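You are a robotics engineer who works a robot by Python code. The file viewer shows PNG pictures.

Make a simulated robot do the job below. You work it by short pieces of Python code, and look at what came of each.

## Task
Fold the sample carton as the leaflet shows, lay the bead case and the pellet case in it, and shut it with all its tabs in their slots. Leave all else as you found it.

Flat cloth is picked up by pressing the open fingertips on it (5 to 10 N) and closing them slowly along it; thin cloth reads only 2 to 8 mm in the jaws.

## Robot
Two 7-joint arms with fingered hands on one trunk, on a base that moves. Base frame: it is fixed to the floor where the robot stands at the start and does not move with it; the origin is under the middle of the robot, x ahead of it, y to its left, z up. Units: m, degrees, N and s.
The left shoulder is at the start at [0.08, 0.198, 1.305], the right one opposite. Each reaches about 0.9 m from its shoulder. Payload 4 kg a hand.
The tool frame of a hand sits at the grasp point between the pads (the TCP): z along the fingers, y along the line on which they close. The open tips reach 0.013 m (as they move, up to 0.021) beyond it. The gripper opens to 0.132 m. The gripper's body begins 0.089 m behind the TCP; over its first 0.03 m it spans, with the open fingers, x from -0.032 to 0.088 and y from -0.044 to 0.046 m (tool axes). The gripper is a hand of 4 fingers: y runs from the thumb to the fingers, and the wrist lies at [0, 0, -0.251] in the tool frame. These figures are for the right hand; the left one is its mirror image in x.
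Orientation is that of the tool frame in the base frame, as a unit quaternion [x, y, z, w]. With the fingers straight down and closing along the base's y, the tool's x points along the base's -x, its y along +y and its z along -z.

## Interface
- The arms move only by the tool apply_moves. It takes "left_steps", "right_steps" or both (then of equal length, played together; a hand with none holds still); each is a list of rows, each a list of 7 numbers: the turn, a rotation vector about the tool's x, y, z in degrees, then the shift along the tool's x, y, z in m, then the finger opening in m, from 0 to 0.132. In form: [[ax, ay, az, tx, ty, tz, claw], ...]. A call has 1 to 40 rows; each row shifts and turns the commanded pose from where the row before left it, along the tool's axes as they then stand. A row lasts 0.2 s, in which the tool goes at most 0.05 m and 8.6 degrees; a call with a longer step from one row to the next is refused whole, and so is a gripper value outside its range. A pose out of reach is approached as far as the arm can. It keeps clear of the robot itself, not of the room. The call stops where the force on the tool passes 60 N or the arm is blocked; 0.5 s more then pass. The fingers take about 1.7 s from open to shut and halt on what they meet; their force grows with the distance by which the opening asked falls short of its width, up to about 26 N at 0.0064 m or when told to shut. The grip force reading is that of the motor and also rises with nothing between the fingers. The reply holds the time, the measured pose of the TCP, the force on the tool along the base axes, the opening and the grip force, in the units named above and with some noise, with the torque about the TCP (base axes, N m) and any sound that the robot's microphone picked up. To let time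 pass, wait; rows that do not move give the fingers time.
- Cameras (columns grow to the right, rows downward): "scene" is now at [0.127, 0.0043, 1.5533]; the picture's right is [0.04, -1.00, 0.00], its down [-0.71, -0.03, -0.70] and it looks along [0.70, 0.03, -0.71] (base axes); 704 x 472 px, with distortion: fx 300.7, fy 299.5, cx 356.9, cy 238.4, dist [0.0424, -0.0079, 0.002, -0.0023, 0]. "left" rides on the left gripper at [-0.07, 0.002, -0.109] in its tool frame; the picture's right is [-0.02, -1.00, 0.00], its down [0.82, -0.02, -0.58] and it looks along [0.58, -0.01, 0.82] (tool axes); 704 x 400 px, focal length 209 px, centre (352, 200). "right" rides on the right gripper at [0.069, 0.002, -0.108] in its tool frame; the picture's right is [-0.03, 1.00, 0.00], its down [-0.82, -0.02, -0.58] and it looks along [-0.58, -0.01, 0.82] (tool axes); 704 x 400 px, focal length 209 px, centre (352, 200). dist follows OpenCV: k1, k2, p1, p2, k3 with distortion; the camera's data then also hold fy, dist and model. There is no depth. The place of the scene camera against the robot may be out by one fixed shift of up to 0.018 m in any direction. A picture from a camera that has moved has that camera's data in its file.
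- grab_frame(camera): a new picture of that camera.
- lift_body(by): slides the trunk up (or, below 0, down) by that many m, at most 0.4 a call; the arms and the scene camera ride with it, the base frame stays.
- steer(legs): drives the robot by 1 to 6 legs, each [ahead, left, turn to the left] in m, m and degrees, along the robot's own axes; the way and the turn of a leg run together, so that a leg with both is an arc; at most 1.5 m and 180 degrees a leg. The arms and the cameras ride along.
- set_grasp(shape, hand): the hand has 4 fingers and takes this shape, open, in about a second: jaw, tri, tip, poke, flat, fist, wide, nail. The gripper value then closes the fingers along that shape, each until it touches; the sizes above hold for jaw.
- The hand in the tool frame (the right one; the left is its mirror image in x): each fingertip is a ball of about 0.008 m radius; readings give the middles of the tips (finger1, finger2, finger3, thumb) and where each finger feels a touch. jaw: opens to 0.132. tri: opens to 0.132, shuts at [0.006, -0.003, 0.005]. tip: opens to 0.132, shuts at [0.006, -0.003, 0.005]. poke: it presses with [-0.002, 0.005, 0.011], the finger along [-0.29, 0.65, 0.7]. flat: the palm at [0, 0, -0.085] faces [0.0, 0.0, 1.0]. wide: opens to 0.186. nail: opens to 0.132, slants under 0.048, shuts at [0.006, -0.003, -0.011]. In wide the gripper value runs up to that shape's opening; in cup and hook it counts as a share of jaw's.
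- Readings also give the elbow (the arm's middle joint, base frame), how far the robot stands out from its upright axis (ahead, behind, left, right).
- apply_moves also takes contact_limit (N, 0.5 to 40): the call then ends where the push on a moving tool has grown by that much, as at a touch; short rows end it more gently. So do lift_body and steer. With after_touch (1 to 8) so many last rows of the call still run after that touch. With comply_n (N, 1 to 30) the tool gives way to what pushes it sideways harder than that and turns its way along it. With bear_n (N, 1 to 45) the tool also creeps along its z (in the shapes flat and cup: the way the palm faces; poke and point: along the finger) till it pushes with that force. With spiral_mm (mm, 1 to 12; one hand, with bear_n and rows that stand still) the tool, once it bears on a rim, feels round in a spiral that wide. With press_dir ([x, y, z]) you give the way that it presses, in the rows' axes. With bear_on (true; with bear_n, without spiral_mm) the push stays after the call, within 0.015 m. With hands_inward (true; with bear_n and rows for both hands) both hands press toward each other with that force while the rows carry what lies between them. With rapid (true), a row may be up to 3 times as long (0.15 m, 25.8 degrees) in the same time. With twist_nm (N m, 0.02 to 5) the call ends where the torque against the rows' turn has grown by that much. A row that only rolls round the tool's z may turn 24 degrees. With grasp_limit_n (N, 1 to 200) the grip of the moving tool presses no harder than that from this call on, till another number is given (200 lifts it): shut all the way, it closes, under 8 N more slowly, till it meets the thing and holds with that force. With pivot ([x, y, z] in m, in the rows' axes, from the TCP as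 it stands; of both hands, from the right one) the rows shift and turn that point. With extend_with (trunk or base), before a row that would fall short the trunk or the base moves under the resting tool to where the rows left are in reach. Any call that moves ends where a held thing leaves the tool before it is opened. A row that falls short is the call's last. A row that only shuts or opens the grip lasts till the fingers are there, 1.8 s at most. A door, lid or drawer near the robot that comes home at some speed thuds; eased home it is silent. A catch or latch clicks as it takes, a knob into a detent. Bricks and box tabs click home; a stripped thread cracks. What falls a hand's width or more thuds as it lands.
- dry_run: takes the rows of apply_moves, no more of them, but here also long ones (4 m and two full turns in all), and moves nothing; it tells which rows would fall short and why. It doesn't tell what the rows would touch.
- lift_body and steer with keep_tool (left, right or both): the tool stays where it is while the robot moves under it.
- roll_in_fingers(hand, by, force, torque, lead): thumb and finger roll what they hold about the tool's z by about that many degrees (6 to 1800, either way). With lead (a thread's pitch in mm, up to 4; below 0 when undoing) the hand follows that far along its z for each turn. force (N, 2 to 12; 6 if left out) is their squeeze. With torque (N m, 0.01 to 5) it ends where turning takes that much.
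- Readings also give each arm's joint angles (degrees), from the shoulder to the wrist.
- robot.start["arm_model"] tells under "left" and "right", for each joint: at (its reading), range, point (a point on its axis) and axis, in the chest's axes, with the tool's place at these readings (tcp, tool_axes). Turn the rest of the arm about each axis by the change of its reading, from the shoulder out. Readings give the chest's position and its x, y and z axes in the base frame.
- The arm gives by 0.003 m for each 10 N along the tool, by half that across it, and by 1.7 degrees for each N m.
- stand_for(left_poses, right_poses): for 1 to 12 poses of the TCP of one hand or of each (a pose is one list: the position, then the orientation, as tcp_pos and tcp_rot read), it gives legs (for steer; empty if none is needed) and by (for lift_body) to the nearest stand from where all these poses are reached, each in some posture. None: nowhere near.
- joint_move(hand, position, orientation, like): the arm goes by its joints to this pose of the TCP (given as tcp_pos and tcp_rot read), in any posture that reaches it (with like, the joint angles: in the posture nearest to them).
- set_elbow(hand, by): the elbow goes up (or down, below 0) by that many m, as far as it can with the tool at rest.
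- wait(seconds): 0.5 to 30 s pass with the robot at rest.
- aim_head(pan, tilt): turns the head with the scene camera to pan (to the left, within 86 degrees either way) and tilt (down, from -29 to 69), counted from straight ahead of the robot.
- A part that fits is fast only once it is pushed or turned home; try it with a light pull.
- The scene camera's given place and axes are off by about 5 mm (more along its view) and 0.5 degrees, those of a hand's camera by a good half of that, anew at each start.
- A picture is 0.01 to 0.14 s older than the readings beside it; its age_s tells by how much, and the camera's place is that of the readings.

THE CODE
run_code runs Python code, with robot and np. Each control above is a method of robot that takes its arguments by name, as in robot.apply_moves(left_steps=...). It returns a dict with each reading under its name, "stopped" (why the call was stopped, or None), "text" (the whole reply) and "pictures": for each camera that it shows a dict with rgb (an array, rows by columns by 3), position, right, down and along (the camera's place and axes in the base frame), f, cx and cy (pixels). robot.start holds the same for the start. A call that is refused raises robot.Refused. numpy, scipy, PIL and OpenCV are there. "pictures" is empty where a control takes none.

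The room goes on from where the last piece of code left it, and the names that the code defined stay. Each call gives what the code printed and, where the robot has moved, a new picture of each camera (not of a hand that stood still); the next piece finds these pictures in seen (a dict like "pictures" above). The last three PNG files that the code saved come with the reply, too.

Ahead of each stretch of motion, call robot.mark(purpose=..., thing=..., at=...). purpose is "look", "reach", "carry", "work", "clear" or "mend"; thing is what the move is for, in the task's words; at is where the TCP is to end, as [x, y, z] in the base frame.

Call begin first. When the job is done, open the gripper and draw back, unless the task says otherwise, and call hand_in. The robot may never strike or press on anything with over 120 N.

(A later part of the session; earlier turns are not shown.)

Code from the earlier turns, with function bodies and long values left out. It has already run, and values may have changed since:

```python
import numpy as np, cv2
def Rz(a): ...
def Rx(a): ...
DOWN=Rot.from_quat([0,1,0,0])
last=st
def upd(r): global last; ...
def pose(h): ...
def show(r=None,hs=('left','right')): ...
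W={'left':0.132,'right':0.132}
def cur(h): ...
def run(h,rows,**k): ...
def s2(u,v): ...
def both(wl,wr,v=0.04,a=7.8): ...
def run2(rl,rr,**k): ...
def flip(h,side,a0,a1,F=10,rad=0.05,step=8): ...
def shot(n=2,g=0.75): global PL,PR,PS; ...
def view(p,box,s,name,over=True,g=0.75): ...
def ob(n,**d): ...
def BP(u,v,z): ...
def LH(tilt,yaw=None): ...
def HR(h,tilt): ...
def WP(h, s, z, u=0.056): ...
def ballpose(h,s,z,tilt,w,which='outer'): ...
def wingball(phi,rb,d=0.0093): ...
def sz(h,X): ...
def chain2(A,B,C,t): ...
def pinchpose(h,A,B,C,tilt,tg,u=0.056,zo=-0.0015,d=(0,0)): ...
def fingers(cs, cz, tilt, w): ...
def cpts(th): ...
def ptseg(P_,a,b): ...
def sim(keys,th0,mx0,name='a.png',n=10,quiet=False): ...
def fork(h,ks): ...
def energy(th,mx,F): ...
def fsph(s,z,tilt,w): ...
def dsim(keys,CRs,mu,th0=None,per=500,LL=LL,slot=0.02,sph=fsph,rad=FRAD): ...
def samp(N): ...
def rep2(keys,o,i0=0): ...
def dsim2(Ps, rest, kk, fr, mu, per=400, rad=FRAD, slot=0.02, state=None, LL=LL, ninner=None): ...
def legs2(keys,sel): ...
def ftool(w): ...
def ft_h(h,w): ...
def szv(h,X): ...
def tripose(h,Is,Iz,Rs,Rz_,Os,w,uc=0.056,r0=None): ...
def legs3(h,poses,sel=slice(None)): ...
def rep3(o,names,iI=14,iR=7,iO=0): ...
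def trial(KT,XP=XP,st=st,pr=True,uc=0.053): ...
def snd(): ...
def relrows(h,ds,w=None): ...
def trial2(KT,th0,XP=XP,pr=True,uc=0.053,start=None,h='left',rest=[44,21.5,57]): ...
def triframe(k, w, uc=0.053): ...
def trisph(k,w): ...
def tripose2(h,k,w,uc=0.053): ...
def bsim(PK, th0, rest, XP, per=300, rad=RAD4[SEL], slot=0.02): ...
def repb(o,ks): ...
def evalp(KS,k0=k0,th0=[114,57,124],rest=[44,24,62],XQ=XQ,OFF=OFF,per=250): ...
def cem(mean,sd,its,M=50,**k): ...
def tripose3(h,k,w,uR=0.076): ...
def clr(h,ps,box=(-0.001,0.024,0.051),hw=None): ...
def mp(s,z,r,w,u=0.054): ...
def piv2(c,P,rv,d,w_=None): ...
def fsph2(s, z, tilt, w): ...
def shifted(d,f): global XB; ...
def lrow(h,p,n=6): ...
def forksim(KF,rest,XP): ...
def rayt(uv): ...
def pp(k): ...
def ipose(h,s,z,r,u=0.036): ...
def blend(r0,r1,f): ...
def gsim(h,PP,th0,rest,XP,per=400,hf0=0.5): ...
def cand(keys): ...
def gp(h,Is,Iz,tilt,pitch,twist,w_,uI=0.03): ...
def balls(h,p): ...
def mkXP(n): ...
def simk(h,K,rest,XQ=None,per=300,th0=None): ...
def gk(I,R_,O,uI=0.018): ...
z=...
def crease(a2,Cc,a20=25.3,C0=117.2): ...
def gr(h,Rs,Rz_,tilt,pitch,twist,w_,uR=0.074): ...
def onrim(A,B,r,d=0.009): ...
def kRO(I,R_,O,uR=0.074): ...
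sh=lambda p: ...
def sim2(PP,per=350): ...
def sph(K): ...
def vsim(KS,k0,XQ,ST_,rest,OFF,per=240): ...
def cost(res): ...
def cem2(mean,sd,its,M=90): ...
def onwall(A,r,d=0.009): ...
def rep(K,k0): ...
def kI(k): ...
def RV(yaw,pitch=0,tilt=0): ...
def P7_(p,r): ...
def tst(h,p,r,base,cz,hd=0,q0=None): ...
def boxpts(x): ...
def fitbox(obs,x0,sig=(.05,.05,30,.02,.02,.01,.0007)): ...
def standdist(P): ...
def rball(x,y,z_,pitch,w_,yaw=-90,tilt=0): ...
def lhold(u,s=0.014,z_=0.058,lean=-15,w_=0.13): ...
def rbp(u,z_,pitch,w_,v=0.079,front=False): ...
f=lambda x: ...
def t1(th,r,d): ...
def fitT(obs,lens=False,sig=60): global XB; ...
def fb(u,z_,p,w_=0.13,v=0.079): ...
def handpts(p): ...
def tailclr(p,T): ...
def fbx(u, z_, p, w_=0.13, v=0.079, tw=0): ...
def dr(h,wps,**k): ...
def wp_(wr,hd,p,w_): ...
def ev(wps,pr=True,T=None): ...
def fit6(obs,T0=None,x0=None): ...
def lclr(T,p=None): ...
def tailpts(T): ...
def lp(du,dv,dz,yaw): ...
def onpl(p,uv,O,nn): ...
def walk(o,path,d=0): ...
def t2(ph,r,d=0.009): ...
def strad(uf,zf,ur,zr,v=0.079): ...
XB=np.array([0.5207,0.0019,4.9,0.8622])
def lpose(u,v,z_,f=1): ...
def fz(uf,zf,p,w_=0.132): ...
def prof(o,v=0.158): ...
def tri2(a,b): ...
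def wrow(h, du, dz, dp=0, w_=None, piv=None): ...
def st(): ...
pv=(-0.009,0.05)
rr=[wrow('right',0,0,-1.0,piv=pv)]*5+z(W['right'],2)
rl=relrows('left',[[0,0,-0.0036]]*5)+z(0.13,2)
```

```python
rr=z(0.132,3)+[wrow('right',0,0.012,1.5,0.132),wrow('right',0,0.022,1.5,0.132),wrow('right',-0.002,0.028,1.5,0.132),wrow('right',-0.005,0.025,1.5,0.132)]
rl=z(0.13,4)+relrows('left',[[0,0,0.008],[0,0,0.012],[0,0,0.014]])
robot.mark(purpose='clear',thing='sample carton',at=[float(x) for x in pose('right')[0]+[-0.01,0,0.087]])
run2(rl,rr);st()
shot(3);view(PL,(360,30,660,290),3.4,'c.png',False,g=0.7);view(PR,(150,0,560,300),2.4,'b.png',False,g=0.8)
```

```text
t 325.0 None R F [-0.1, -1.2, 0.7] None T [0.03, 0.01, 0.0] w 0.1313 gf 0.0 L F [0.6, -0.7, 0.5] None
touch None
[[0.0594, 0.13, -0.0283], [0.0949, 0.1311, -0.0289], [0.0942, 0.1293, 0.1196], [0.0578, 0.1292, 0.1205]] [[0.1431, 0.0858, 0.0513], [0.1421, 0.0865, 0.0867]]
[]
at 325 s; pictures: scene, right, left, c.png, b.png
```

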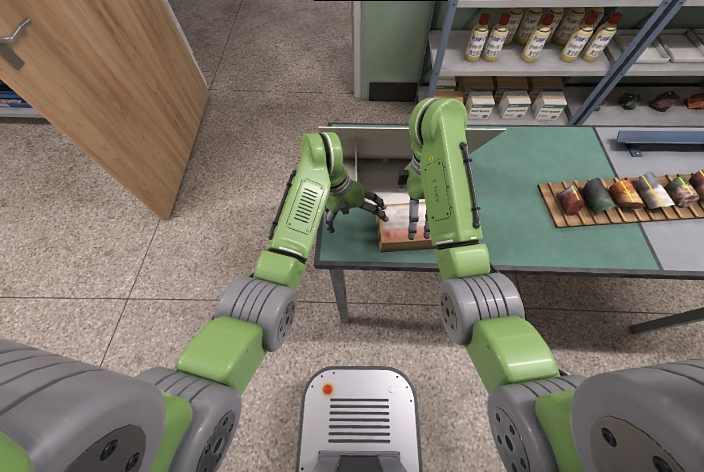

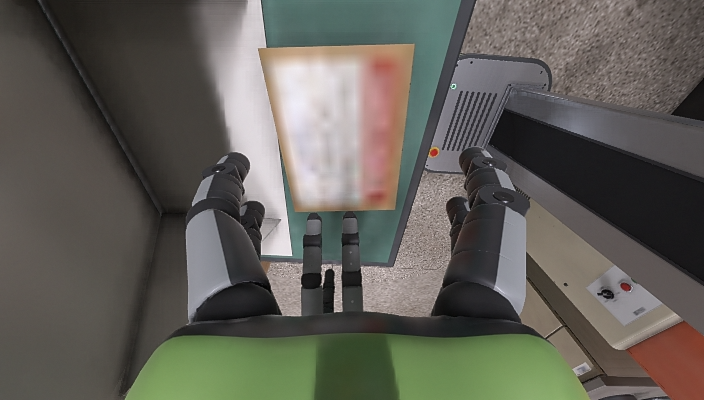

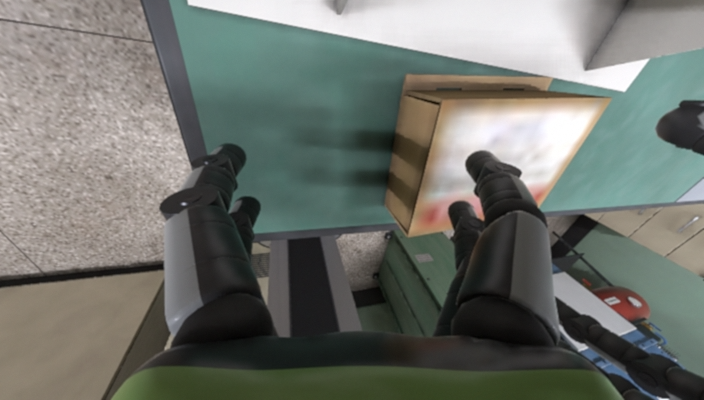

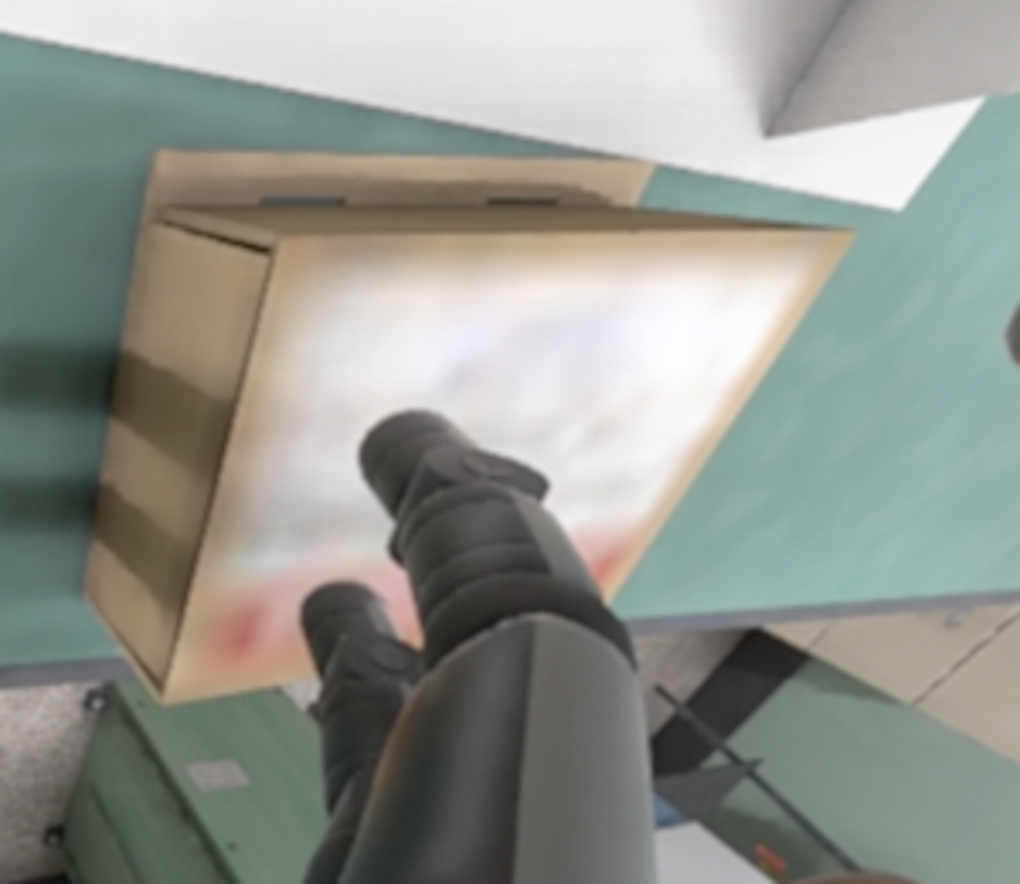

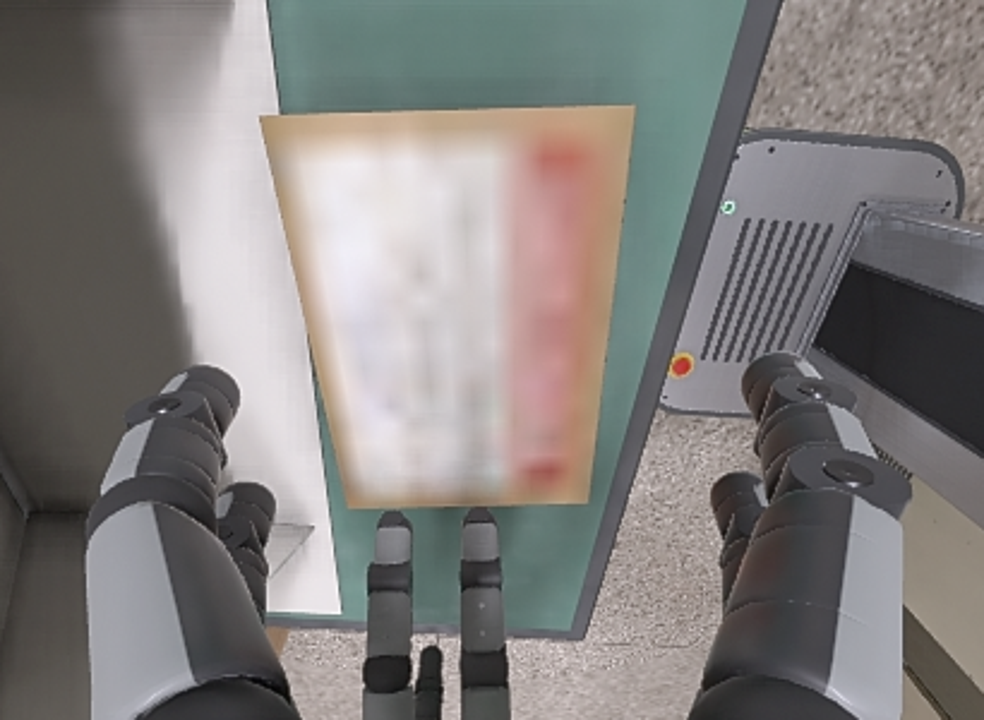

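```python
cl=cur('left');cr=cur('right')
wl=[(np.array([0.49,0.30,1.04]),Rz(0)*Rx(-5)*DOWN,0.13)]
wr=[(np.array([0.52,0.0,1.03]),Rz(0)*RV(-90,3),0.132),(np.array([0.49,-0.11,1.04]),Rz(-3)*RV(-90,5),0.132)]
rl,rr=both(wl,wr,v=0.035,a=6)
print(len(rl),np.degrees((cl[1].inv()*wl[0][1]).magnitude()))
t=robot.dry_run(left_steps=rl,right_steps=rr)['text'];print(t[:200])
if t.startswith('every row'):
    robot.mark(purpose='clear',thing='sample carton',at=[0.49,-0.11,1.04])
    run2(rl,rr);show();snd()
    upd(robot.wait(seconds=6));snd()
    shot(3);view(PS,(300,110,560,290),4,'a.png',False);view(PR,(200,20,460,240),4,'b.png',False,g=0.7);view(PL,(352,0,652,220),3.4,'c.png',False,g=0.7)
```

```text
7 11.739424926690768
every row is in reach
left fingertips at the last pose, as now bent (base frame): [[0.509, 0.373, 1.029], [0.473, 0.373, 1.029], [0.473, 0.227, 1.041], [0.509, 0.227, 1.041]]
right fingertips at the l
t 327.0 stopped None base [0.041, 0.2145, -0.2] chest [0.041, 0.2121, 1.4065]
left pos [0.4909, 0.2992, 1.04] x [-1. -0. -0.] z [ 0.   -0.09 -1.  ] F [-0.7, 0.3, -0.3] w 0.1294 gf 0.0 q [-13.1, -25.5, 82.3, 58.5, 122.9, 150.7, -136.5]
right pos [0.4909, -0.1087, 1.0398] x [-0.05 -1.   -0.  ] z [ 0.09 -0.   -1.  ] F [-0.2, -0.1, -0.6] w 0.1313 gf 0.0 q [18.9, -21.1, 69.8, 71.9, 114.9, 155.8, -82.0]
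left joints allow a turn about the tool's z of: [40.0, -320.0]
right joints allow a turn about the tool's z of: [260.0, -100.0]
stops so far: 1
[]
[]
at 333 s; pictures: scene, right, left, a.png, b.png, c.png
```

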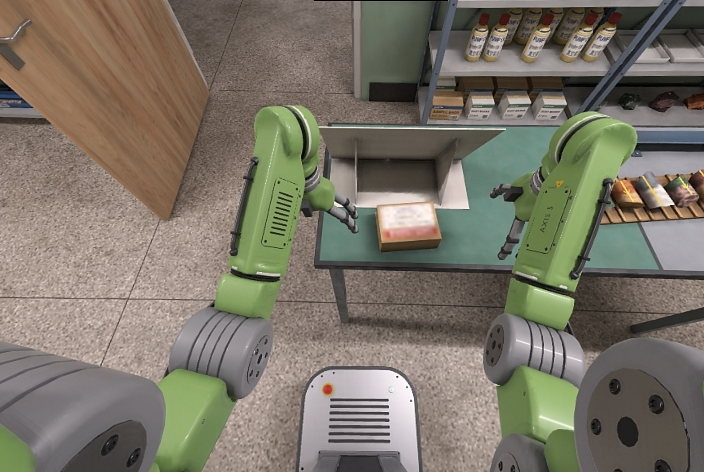

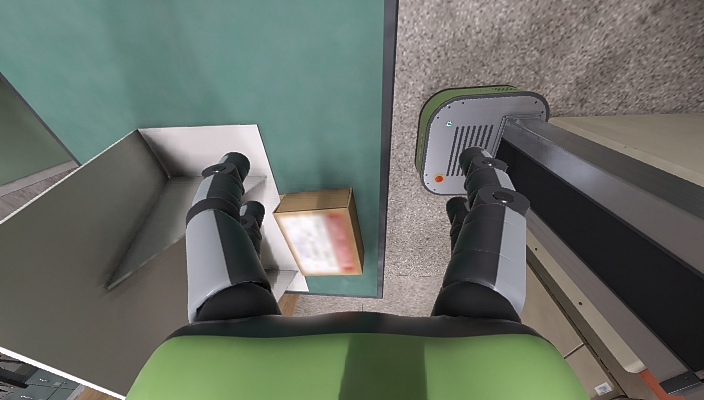

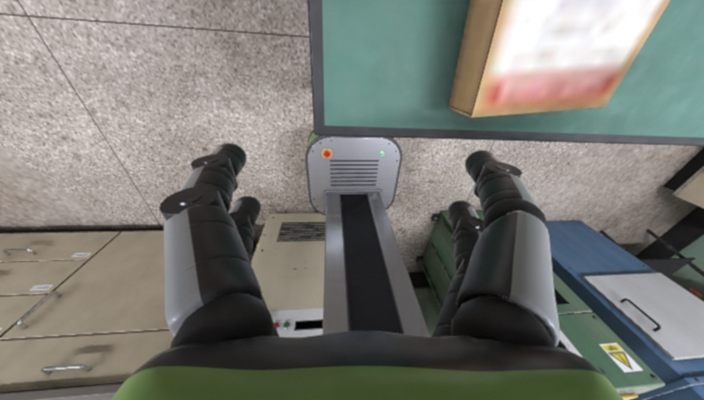

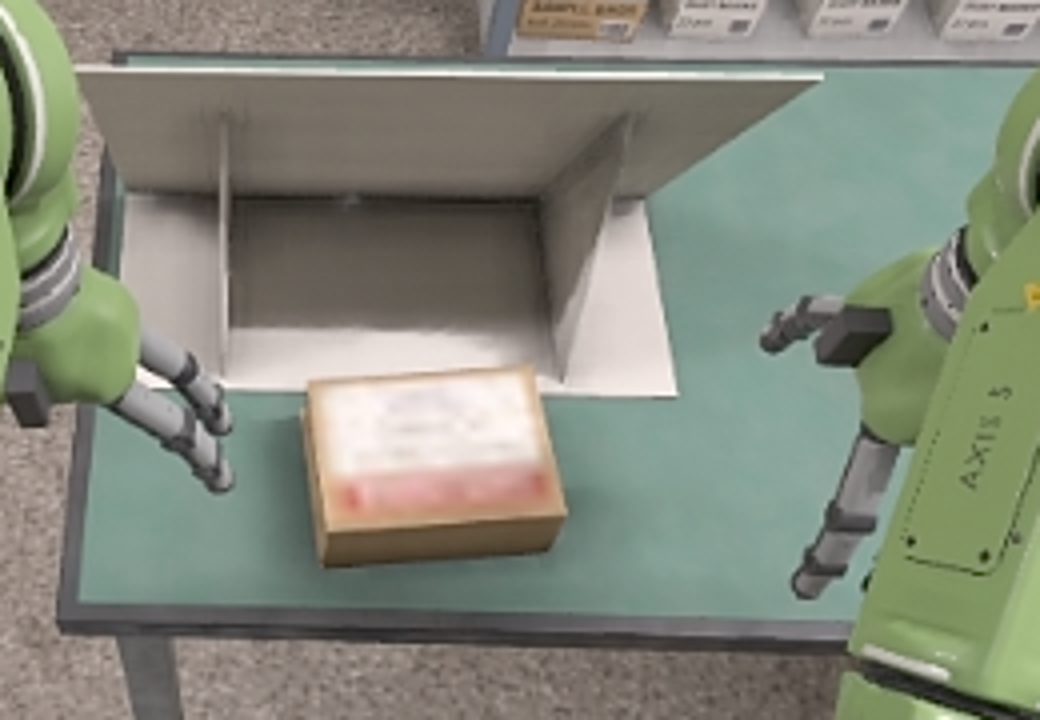

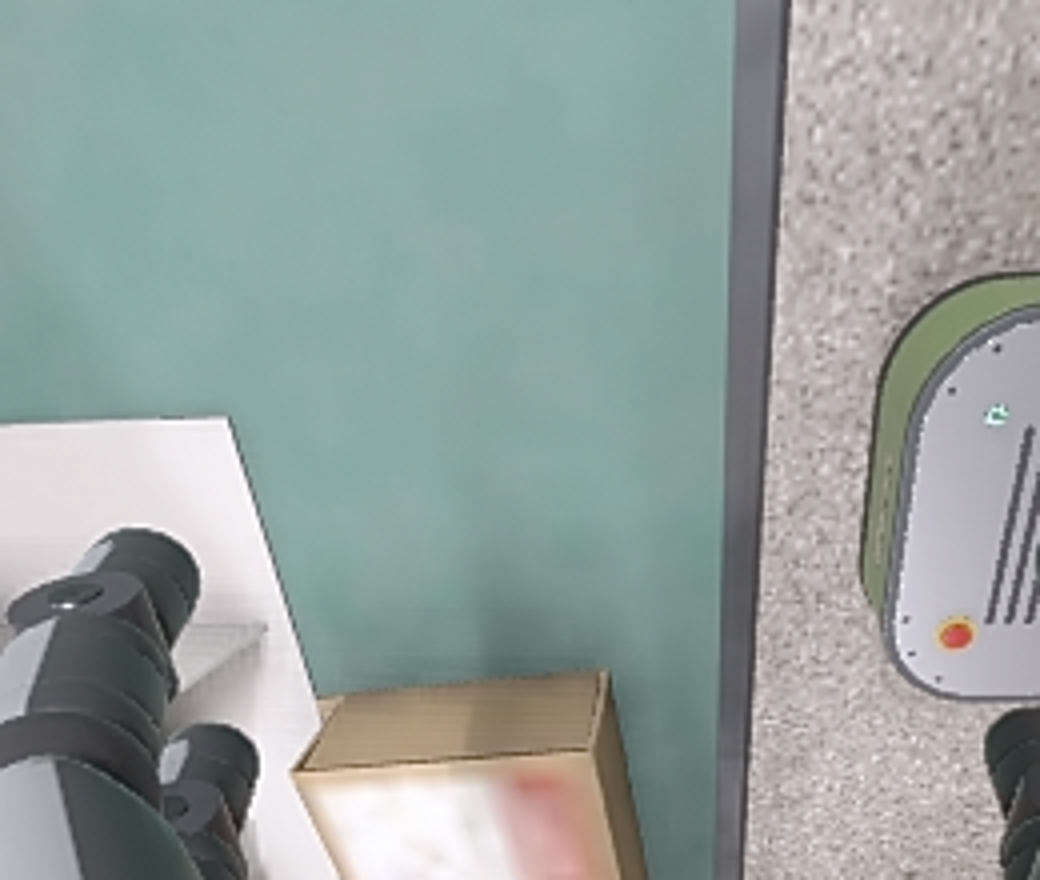

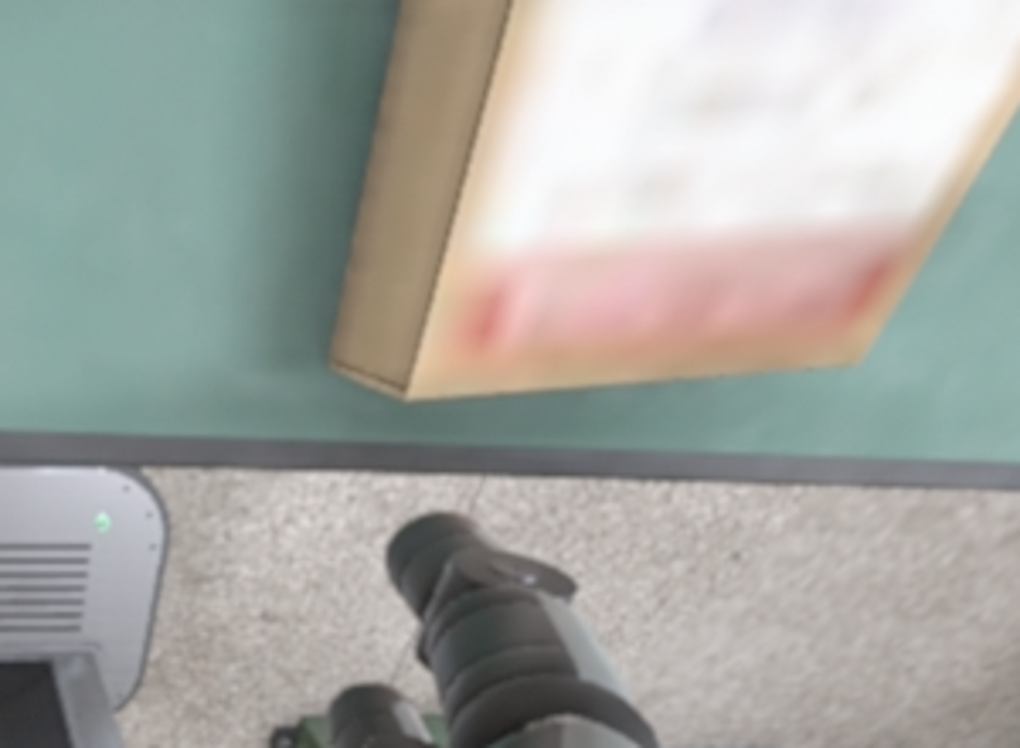

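Request:
hand_in()

```text
Handed in.
```

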